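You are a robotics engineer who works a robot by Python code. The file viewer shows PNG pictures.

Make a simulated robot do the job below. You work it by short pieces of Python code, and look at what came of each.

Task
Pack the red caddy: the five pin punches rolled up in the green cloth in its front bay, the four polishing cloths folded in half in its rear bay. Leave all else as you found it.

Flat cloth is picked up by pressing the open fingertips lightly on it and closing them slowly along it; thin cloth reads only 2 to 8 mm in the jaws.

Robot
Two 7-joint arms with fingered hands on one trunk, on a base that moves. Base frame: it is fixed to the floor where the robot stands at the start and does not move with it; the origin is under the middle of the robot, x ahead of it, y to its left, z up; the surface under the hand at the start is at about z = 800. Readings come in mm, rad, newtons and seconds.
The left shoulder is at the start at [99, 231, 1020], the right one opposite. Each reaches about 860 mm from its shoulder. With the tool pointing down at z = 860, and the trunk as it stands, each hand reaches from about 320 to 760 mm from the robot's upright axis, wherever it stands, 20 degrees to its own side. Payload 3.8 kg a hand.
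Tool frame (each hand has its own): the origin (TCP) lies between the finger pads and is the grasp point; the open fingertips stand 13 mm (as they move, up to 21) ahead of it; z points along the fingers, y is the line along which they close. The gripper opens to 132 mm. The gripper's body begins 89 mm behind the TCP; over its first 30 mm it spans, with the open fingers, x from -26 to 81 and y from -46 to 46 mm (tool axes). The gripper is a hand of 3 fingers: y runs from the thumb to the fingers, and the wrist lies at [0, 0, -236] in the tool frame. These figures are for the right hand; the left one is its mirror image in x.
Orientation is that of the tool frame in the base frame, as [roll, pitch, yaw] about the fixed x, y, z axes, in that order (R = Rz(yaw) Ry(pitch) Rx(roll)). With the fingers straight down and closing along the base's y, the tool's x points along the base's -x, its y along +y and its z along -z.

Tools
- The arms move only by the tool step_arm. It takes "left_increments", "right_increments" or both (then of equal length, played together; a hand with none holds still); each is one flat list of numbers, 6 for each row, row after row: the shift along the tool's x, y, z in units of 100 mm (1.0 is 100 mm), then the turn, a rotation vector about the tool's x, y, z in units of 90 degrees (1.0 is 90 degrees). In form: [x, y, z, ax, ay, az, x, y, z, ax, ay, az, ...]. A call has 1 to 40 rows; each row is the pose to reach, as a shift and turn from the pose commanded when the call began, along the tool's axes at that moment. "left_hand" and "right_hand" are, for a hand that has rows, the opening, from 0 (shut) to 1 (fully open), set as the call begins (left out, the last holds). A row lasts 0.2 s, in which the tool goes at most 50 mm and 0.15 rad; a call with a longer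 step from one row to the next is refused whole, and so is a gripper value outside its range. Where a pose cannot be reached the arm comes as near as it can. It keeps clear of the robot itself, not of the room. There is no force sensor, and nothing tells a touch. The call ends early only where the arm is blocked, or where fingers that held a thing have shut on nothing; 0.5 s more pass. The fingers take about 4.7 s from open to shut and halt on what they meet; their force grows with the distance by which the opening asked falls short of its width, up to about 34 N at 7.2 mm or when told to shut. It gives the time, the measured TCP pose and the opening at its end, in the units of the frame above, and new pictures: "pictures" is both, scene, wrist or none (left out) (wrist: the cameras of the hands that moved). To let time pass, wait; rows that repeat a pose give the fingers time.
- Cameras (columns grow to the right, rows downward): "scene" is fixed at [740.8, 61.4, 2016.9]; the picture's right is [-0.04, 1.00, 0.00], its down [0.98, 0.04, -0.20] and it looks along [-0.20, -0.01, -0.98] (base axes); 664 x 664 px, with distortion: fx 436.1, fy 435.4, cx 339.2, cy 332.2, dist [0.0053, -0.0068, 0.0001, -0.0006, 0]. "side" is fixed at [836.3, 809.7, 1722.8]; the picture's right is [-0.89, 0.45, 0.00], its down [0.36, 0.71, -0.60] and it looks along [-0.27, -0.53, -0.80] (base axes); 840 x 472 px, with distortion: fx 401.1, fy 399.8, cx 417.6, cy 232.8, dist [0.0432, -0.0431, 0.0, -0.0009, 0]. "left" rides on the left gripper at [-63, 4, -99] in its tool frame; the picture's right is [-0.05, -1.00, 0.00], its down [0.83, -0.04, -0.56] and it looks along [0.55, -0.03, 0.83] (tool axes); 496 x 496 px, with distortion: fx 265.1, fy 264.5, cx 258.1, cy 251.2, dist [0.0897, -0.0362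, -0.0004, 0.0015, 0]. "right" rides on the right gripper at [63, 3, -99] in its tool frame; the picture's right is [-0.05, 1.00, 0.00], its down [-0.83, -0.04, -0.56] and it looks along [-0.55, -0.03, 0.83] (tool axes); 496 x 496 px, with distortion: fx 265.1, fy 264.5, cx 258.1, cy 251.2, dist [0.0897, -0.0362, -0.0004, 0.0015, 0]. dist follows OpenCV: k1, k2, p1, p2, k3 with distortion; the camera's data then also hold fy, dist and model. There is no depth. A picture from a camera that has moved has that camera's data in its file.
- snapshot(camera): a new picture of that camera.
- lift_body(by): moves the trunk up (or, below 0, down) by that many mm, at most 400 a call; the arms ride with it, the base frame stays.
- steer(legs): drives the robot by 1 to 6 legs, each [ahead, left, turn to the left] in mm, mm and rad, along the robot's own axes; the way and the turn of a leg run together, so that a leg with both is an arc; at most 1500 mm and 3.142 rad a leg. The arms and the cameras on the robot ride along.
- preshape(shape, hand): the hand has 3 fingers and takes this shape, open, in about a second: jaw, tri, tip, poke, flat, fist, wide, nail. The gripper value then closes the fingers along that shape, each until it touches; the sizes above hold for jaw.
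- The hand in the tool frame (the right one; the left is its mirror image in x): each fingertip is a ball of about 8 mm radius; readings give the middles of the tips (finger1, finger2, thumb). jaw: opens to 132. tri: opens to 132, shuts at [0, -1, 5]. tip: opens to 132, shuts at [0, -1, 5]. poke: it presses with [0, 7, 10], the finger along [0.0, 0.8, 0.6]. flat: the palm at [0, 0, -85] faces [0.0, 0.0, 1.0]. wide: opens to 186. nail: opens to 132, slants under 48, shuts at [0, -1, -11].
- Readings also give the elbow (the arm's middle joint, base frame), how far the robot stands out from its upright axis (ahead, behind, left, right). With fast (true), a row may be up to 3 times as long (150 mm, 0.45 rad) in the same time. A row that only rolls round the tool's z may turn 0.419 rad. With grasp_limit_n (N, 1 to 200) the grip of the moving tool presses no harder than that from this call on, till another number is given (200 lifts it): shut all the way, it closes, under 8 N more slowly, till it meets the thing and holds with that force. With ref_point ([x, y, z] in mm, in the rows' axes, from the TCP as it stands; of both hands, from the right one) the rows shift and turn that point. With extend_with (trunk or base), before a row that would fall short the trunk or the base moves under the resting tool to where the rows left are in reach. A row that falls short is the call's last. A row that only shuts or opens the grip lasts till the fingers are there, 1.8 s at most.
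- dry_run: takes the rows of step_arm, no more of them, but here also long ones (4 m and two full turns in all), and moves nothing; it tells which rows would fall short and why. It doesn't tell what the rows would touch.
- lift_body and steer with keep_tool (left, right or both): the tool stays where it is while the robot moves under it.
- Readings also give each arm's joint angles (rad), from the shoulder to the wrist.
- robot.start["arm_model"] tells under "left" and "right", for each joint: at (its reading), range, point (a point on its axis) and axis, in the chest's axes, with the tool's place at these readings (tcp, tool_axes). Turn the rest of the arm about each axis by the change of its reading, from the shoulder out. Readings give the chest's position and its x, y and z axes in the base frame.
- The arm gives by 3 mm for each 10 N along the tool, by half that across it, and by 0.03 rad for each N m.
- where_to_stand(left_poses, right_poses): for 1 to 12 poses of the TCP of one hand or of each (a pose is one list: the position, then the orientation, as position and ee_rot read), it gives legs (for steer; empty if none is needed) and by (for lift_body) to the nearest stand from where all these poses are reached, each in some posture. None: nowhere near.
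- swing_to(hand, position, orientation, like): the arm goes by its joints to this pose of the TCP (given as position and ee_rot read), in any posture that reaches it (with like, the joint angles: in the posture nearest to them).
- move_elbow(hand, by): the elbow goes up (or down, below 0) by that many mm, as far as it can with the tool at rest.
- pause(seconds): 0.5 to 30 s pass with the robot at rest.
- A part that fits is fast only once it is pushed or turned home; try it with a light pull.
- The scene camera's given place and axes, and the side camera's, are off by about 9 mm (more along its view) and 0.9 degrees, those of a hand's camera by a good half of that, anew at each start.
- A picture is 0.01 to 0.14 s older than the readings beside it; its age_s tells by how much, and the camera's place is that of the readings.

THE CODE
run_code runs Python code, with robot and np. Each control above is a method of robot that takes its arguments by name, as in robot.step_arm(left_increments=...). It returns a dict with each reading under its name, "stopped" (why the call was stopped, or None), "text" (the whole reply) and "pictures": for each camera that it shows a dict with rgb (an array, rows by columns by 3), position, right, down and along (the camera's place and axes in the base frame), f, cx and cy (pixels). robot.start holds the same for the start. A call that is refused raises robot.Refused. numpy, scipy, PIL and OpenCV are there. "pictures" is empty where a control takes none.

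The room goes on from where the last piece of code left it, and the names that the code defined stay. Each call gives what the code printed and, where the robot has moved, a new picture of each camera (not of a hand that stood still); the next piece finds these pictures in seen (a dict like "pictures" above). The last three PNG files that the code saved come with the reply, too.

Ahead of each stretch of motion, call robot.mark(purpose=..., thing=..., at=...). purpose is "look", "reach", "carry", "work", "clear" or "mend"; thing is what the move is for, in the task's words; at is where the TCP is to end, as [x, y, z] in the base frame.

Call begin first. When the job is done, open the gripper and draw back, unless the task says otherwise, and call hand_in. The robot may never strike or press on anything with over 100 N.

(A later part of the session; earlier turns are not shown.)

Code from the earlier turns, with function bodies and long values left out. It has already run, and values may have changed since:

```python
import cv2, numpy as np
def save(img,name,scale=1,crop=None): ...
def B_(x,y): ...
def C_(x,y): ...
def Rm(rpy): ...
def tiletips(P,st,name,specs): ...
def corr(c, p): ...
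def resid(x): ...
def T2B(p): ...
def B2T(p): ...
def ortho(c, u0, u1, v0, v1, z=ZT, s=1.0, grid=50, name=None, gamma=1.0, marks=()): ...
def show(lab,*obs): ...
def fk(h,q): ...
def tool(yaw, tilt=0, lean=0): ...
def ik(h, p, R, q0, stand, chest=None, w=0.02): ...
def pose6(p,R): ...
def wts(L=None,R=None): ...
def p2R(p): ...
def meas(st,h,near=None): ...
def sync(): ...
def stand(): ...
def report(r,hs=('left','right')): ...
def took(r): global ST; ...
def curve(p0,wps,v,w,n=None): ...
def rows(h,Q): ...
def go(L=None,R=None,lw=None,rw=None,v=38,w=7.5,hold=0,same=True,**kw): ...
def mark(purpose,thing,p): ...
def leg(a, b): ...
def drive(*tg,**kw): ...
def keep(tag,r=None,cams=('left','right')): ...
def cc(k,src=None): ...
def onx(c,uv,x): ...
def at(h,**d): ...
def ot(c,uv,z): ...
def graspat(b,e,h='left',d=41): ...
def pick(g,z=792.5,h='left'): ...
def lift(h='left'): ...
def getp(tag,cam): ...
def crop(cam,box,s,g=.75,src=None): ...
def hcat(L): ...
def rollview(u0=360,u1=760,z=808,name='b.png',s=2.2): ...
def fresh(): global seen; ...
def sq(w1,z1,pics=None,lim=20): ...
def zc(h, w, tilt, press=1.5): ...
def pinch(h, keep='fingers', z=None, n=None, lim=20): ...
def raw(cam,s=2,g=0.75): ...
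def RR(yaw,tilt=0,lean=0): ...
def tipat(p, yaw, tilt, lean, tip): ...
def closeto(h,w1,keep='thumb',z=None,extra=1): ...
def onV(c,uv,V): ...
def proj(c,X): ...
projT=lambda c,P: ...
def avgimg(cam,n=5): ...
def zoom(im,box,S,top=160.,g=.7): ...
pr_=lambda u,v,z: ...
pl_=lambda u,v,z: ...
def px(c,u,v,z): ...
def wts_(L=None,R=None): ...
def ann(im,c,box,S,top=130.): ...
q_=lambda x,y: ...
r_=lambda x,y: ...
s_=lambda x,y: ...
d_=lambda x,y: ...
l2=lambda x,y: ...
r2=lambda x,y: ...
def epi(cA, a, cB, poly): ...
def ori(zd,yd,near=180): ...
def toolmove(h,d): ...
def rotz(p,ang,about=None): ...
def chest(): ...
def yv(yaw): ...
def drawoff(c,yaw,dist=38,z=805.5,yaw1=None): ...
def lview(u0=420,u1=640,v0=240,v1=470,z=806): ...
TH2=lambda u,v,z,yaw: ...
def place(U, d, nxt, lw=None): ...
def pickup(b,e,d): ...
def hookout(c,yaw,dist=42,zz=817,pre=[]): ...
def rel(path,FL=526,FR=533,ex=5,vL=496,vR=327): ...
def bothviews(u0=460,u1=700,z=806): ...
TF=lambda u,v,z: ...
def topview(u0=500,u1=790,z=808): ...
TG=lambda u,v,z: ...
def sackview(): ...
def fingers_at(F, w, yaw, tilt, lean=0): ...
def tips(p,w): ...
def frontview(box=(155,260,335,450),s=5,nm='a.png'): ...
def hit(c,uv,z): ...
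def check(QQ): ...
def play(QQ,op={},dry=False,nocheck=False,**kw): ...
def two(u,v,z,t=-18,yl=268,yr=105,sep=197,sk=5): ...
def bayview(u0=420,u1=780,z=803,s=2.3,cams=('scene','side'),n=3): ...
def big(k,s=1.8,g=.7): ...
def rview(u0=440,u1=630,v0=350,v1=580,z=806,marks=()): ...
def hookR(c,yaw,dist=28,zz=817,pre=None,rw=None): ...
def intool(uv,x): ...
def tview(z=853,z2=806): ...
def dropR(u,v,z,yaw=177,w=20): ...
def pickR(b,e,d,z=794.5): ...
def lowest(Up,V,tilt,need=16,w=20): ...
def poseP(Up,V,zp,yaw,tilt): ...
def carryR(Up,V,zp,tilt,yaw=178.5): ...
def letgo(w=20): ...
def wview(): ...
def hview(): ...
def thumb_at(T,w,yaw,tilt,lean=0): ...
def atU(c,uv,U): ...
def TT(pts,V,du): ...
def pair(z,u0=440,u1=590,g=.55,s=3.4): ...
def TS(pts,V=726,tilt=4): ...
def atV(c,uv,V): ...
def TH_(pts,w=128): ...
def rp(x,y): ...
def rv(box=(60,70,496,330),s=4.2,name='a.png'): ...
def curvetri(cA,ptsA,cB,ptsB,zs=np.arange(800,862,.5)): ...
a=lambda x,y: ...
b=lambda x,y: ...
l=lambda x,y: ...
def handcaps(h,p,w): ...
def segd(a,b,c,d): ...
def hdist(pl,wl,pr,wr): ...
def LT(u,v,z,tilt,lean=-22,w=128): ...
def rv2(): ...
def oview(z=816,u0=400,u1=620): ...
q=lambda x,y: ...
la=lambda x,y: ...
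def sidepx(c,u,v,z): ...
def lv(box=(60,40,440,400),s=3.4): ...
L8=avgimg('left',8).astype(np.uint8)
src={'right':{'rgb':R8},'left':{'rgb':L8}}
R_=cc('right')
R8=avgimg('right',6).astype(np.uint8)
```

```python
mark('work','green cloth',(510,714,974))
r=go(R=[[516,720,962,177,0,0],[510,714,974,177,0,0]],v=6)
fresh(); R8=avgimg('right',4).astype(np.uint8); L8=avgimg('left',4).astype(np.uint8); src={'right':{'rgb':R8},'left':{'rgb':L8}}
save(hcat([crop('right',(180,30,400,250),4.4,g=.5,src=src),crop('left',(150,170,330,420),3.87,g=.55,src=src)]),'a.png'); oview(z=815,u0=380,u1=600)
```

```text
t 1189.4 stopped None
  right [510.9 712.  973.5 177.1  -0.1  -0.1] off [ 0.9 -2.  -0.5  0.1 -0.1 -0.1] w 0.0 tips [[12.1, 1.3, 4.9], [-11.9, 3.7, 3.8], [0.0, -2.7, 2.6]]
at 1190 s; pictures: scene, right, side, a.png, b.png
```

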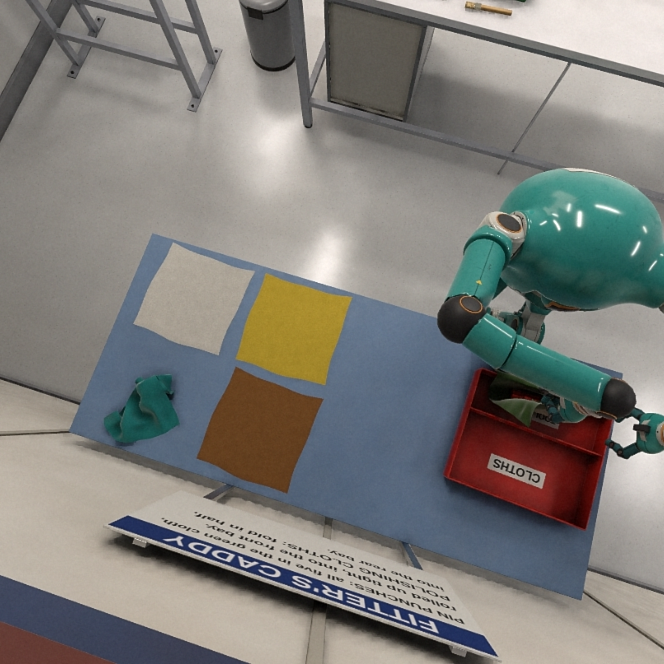

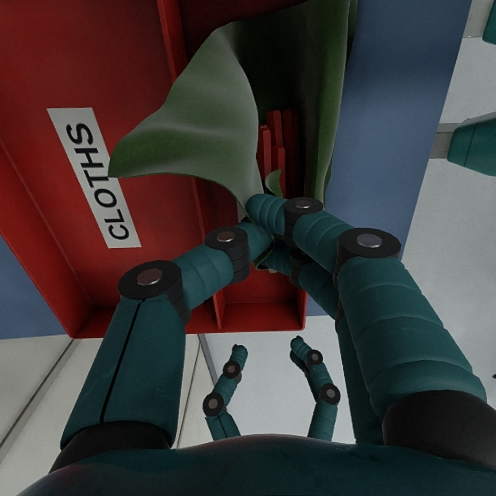

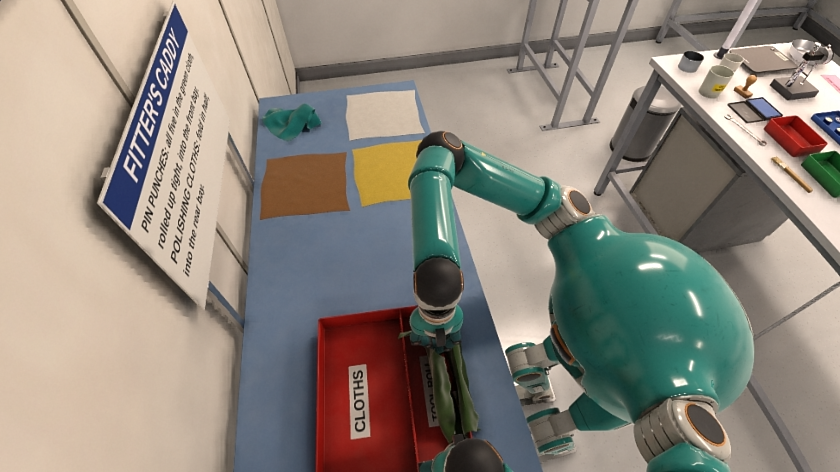

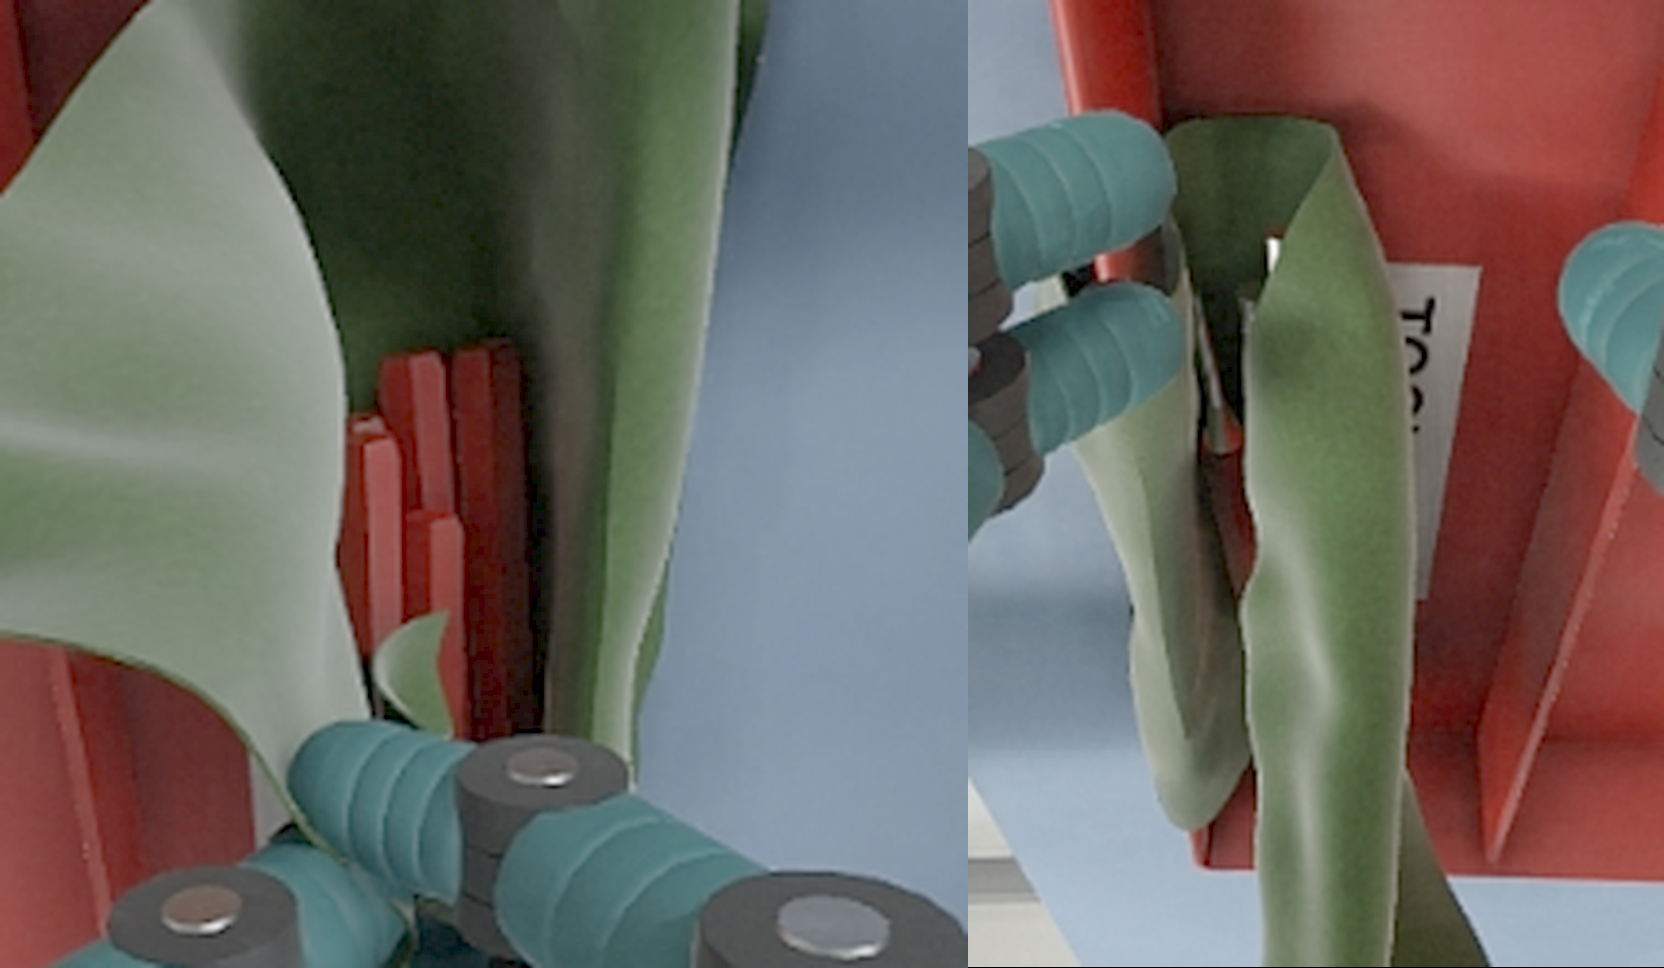

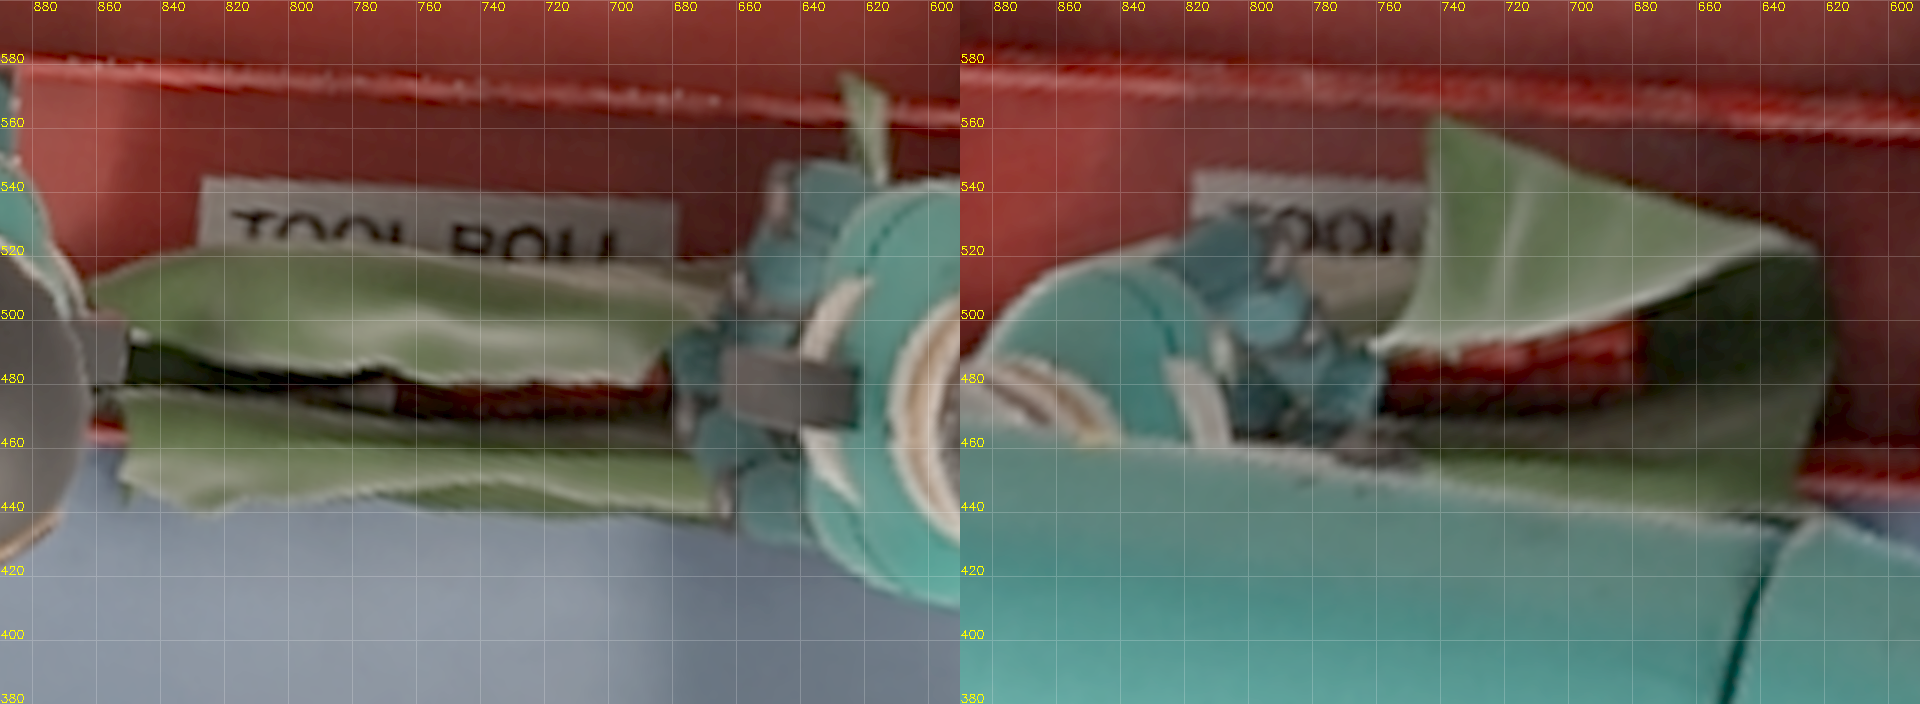

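```python
mark('work','green cloth',(507,712,985))
r=go(R=[[507,713,985,177,0,0]],v=5)
fresh(); R8=avgimg('right',4).astype(np.uint8); L8=avgimg('left',4).astype(np.uint8); src={'right':{'rgb':R8},'left':{'rgb':L8}}
save(hcat([crop('right',(180,30,400,250),4.4,g=.5,src=src),crop('left',(150,170,330,420),3.87,g=.55,src=src)]),'a.png'); oview(z=830,u0=380,u1=600)
```

```text
t 1191.3 stopped None
  right [508.3 712.  984.3 177.1  -0.1  -0. ] off [ 1.3 -1.  -0.7  0.1 -0.1 -0. ] w 0.0 tips [[12.1, 1.3, 4.9], [-12.4, 4.7, 5.4], [0.0, -2.7, 2.6]]
at 1192 s; pictures: scene, right, side, a.png, b.png
```

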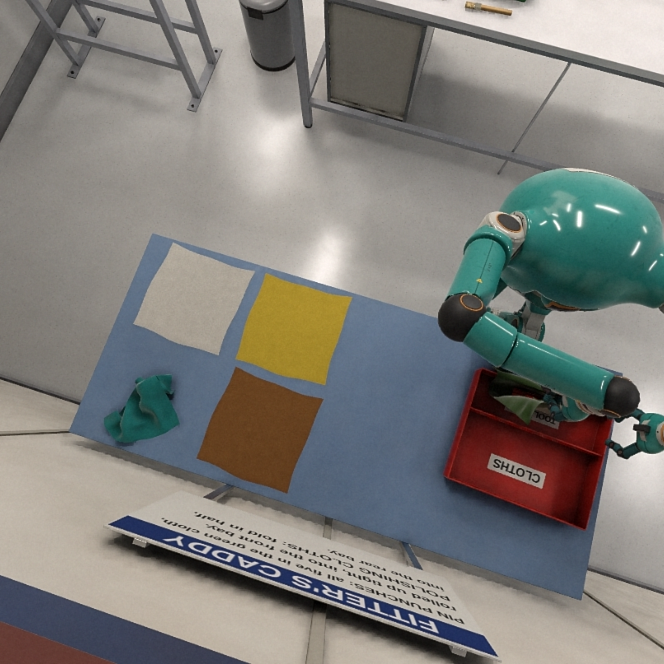

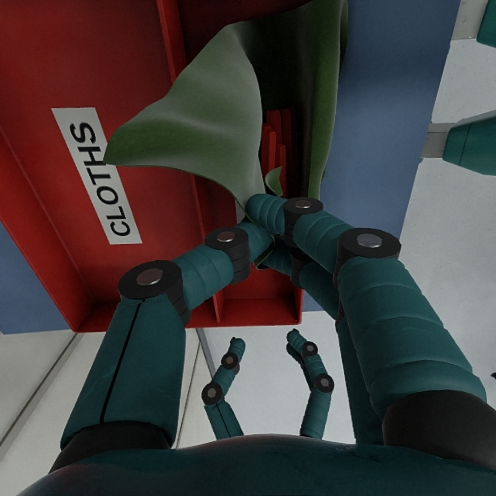

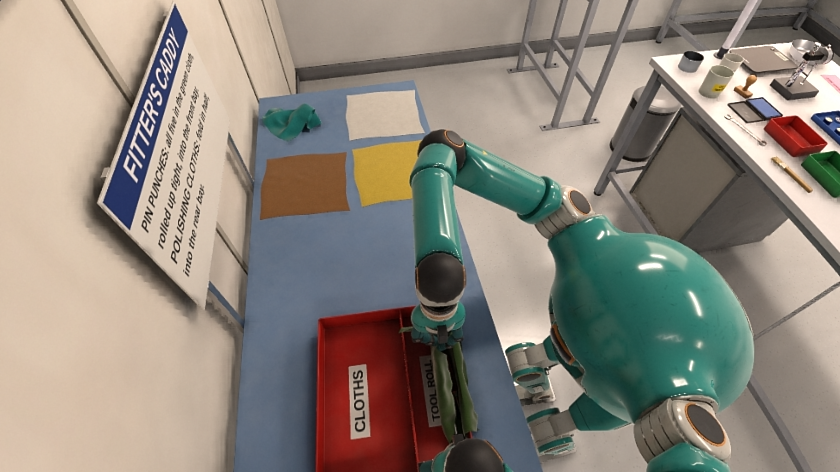

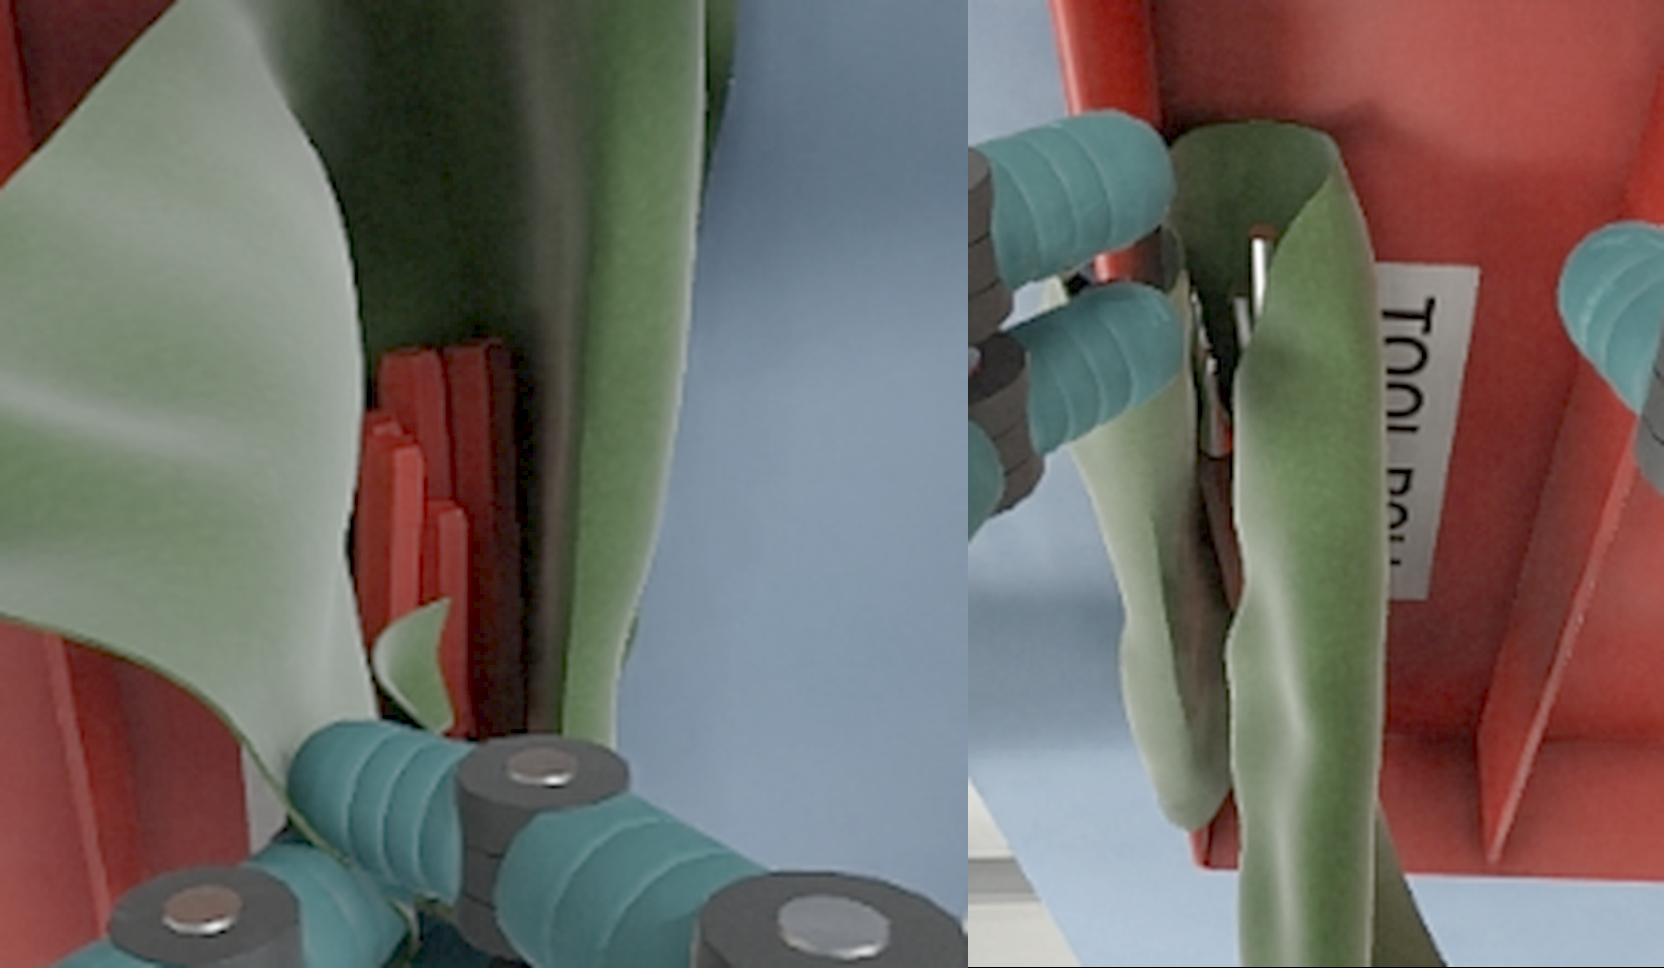

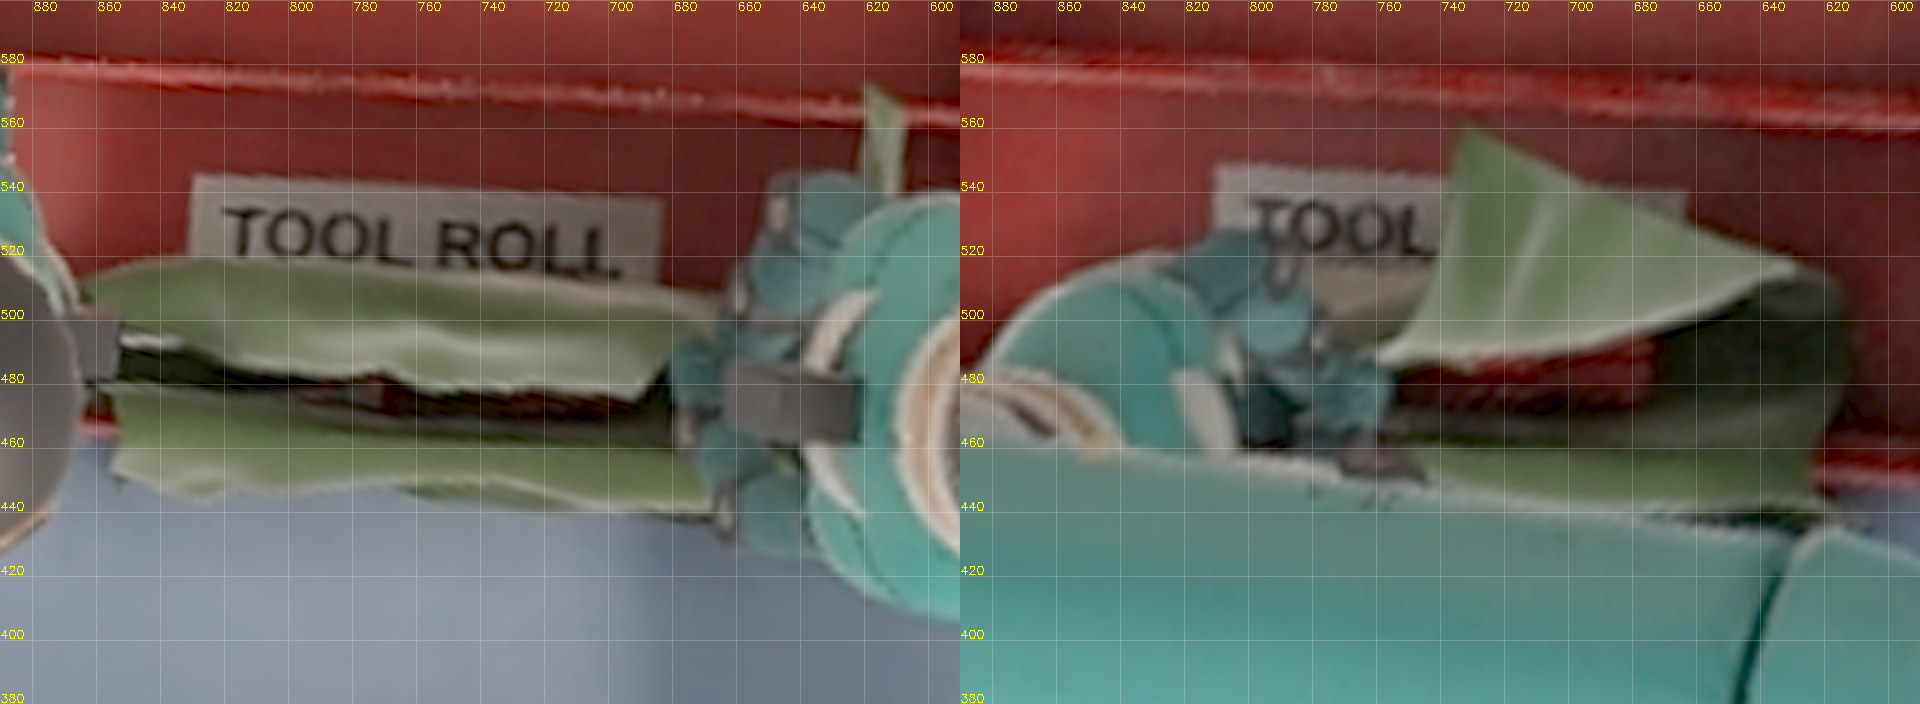

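```python
mark('work','green cloth',(505,713,1003))
r=go(R=[[506,713,1003,177,0,0]],v=5)
fresh(); R8=avgimg('right',4).astype(np.uint8); L8=avgimg('left',4).astype(np.uint8); src={'right':{'rgb':R8},'left':{'rgb':L8}}
save(hcat([crop('right',(180,30,400,250),4.4,g=.5,src=src),crop('left',(150,170,330,420),3.87,g=.55,src=src)]),'a.png'); oview(z=830,u0=380,u1=600)
```

```text
t 1193.1 stopped None
  right [ 507.   711.3 1003.1  177.1   -0.1   -0. ] off [ 1.  -1.7  0.1  0.1 -0.1 -0. ] w 0.0 tips [[12.1, 1.3, 4.9], [-12.4, 4.7, 5.4], [0.0, -2.7, 2.6]]
at 1194 s; pictures: scene, right, side, a.png, b.png
```

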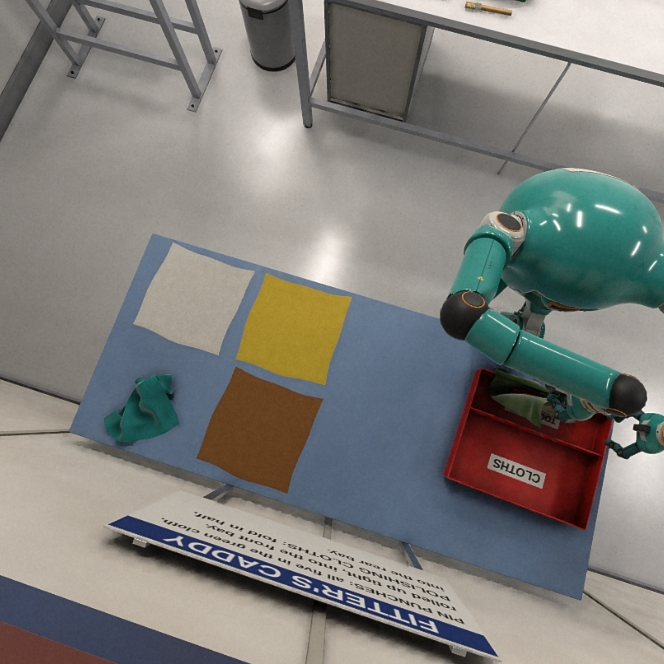

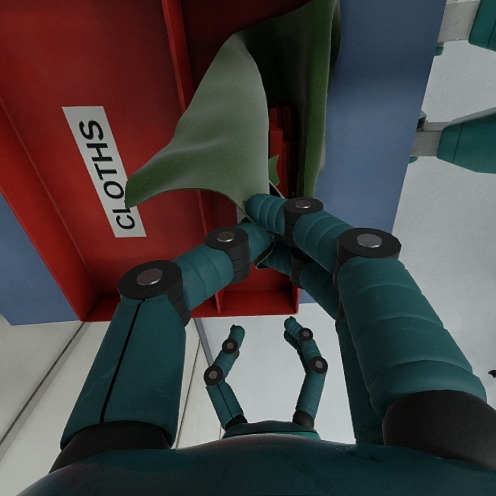

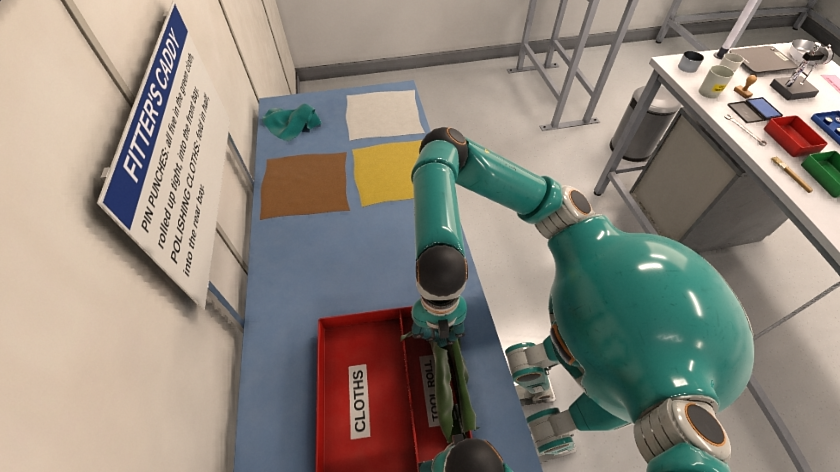

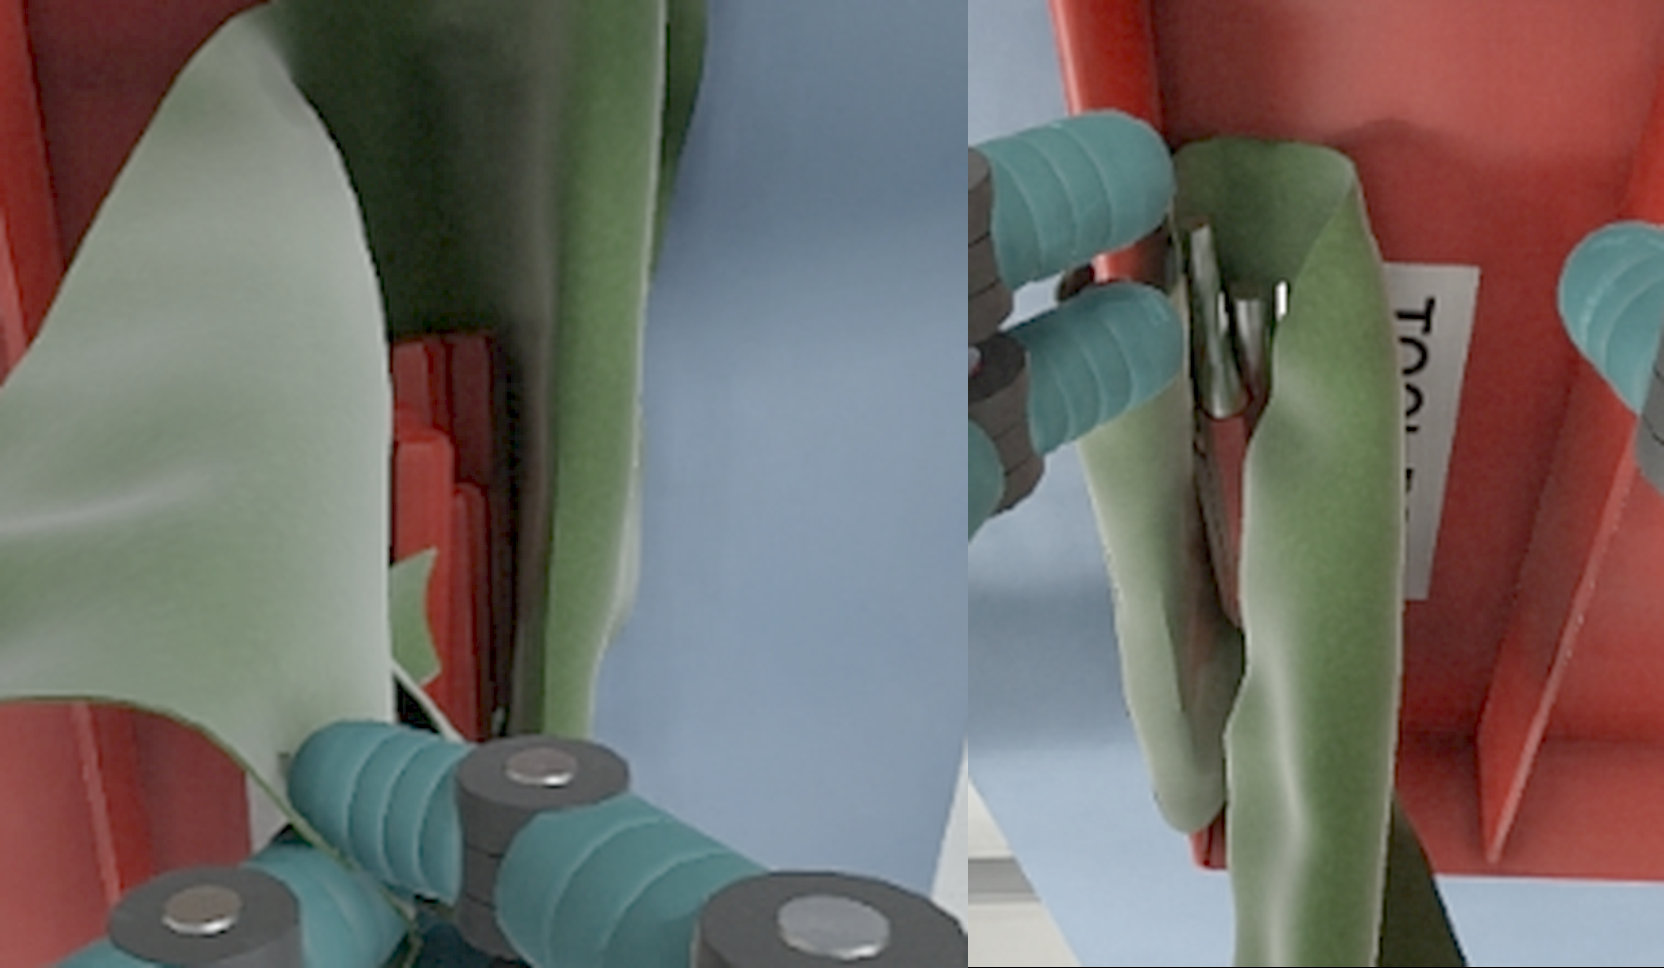

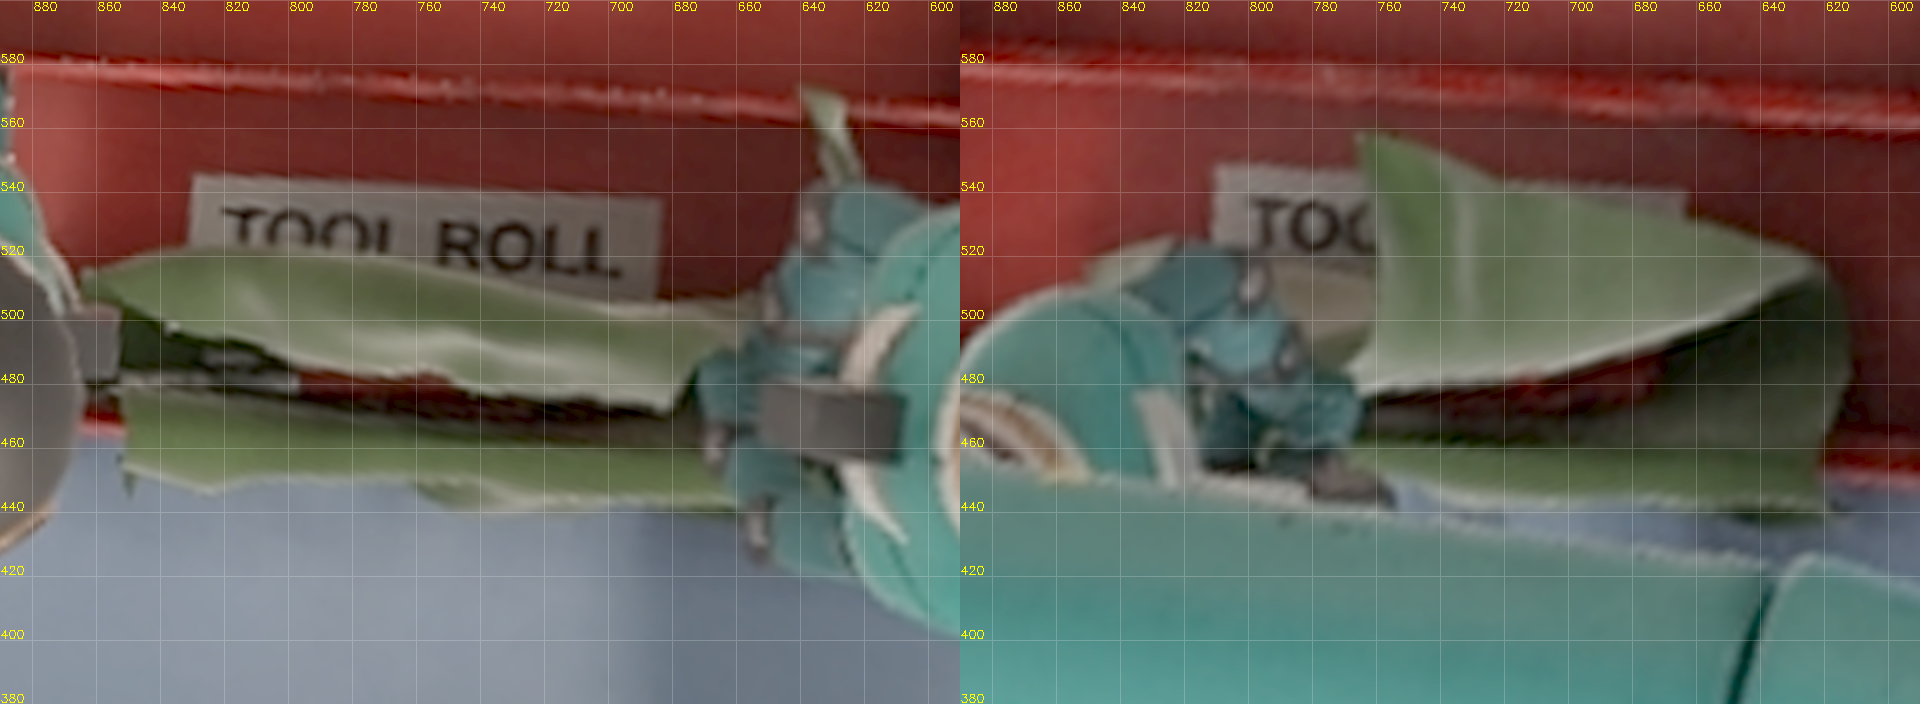

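```python
mark('reach','green cloth',(440,885,885))
r=go(L=[[440,885,885,177,-8,-12]],lw=79,v=20)
fresh(); L8=avgimg('left',4).astype(np.uint8)
save(crop('left',(150,120,400,420),4,g=.55,src={'left':{'rgb':L8}}),'a.png')
```

```text
t 1195.8 stopped None
  left [440.9 883.  885.8 177.3  -8.  -12. ] off [ 0.9 -2.   0.8  0.3 -0.  -0. ] w 77.8 tips [[-12.2, 46.4, 4.5], [12.5, 46.1, 5.4], [0.1, -48.3, 4.5]]
at 1196 s; pictures: scene, left, side, a.png
```

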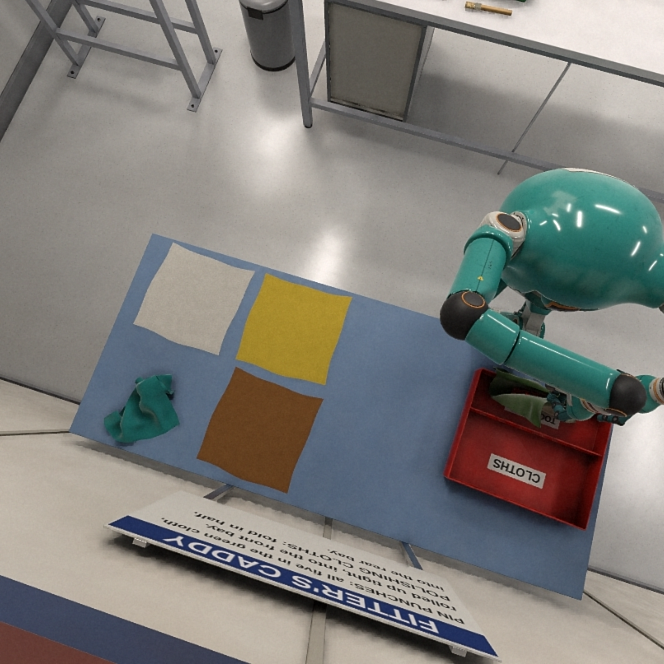

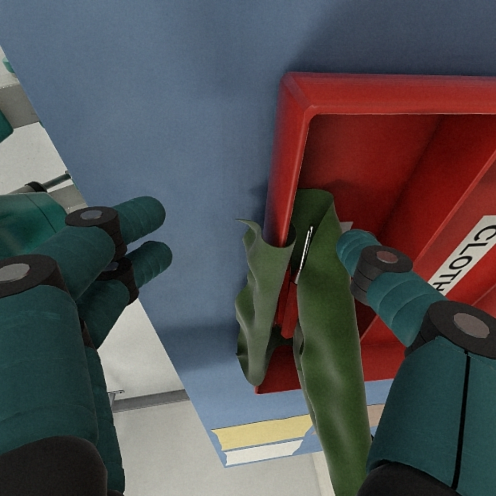

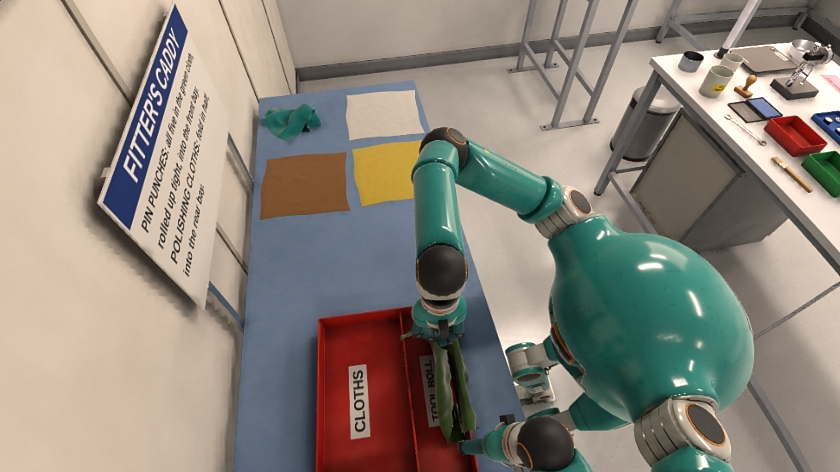

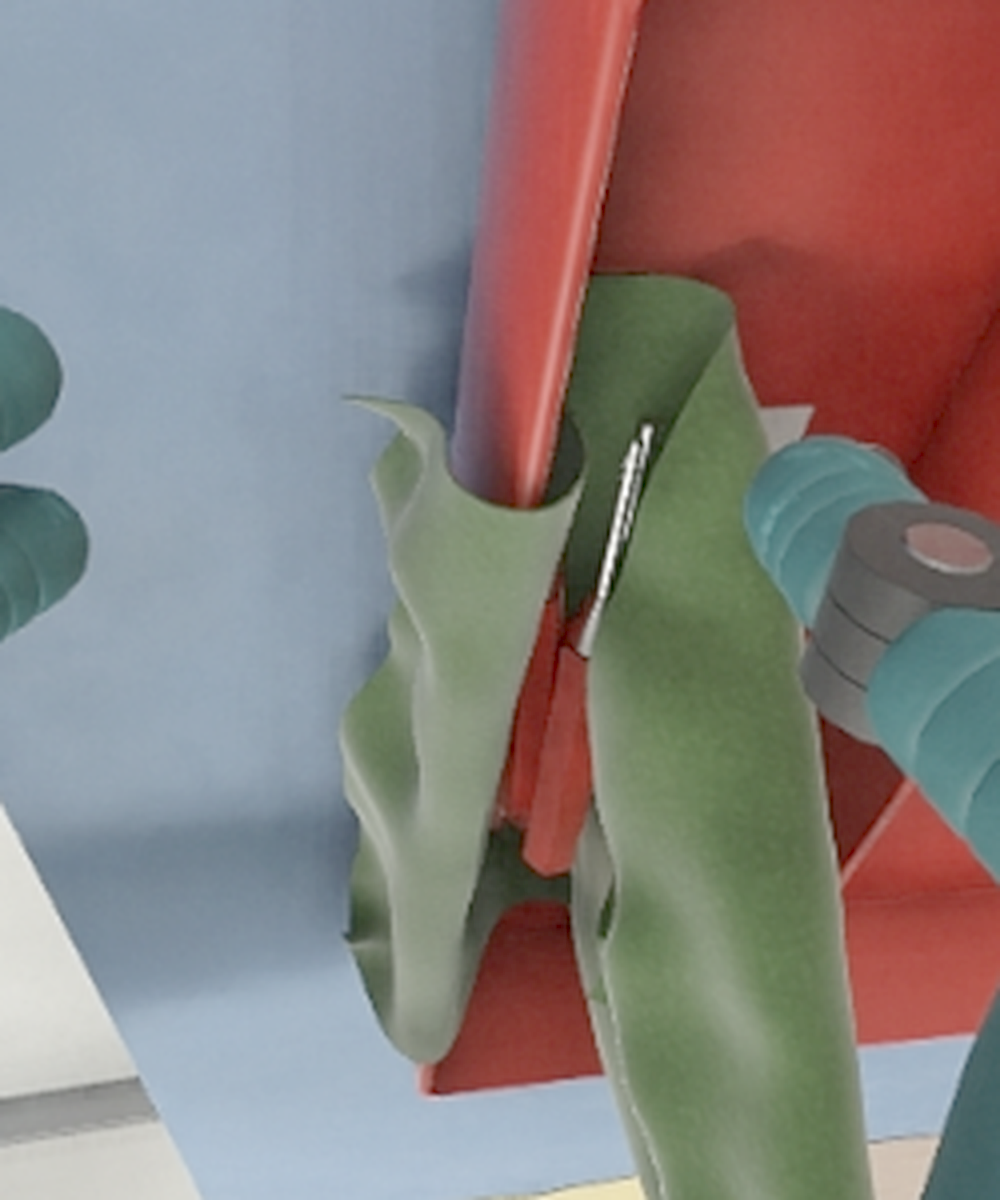

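```python
L_=cc('left'); Sd=cc('side'); f=lambda x,y:(150+x/4,120+y/4)
for nm,p in [('corner L',(345,398)),('e1',(405,432)),('e2',(373,478)),('e3',(397,605)),('e4',(388,660)),('e5',(343,720)),('e6',(347,790)),('e7',(362,852)),('corner R',(347,935)),('fold',(525,512)),('top butt',(548,868)),('top hend',(578,652))]:
    print(nm,[ot(L_,f(*p),z).tolist() for z in (800,815,830,845)])
```

```text
corner L [[437.9, 831.3, 800.0], [437.4, 843.4, 815.0], [436.8, 855.4, 830.0], [436.2, 867.5, 845.0]]
e1 [[449.9, 820.9, 800.0], [448.3, 833.9, 815.0], [446.6, 846.9, 830.0], [445.0, 860.0, 845.0]]
e2 [[442.7, 808.6, 800.0], [441.7, 822.7, 815.0], [440.8, 836.8, 830.0], [439.8, 850.9, 845.0]]
e3 [[447.1, 764.9, 800.0], [445.7, 783.0, 815.0], [444.4, 801.0, 830.0], [443.0, 819.0, 845.0]]
e4 [[444.3, 743.0, 800.0], [443.2, 763.0, 815.0], [442.1, 783.0, 830.0], [440.9, 803.0, 845.0]]
e5 [[431.2, 718.1, 800.0], [431.2, 740.3, 815.0], [431.3, 762.5, 830.0], [431.3, 784.7, 845.0]]
e6 [[430.4, 681.2, 800.0], [430.5, 706.7, 815.0], [430.6, 732.2, 830.0], [430.7, 757.7, 845.0]]
e7 [[433.2, 641.9, 800.0], [433.1, 670.9, 815.0], [433.0, 699.9, 830.0], [432.8, 728.9, 845.0]]
corner R [[425.2, 581.5, 800.0], [425.8, 615.9, 815.0], [426.4, 650.3, 830.0], [427.0, 684.8, 845.0]]
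fold [[477.3, 793.5, 800.0], [473.3, 808.9, 815.0], [469.2, 824.4, 830.0], [465.1, 839.9, 845.0]]
top butt [[497.4, 613.6, 800.0], [491.6, 645.1, 815.0], [485.7, 676.6, 830.0], [479.8, 708.2, 845.0]]
top hend [[495.6, 737.5, 800.0], [489.9, 758.0, 815.0], [484.2, 778.5, 830.0], [478.5, 798.9, 845.0]]
at 1196 s; pictures: none, as the robot has not moved
```

```python
mark('work','green cloth',(505,713,1012))
r=go(R=[[506,713,1012,177,0,0]],v=4)
fresh(); R8=avgimg('right',4).astype(np.uint8); L8=avgimg('left',4).astype(np.uint8); src={'right':{'rgb':R8},'left':{'rgb':L8}}
save(hcat([crop('left',(150,120,400,420),4,g=.55,src=src),crop('right',(220,0,380,240),5,g=.5,src=src)]),'a.png'); oview(z=830,u0=380,u1=600)
```

```text
t 1197.0 stopped None
  right [ 507.1  711.8 1011.6  177.1   -0.1   -0. ] off [ 1.1 -1.2 -0.4  0.1 -0.1 -0. ] w 0.0 tips [[12.1, 1.3, 4.9], [-12.4, 4.7, 5.4], [0.0, -2.7, 2.6]]
at 1198 s; pictures: scene, right, side, a.png, b.png
```

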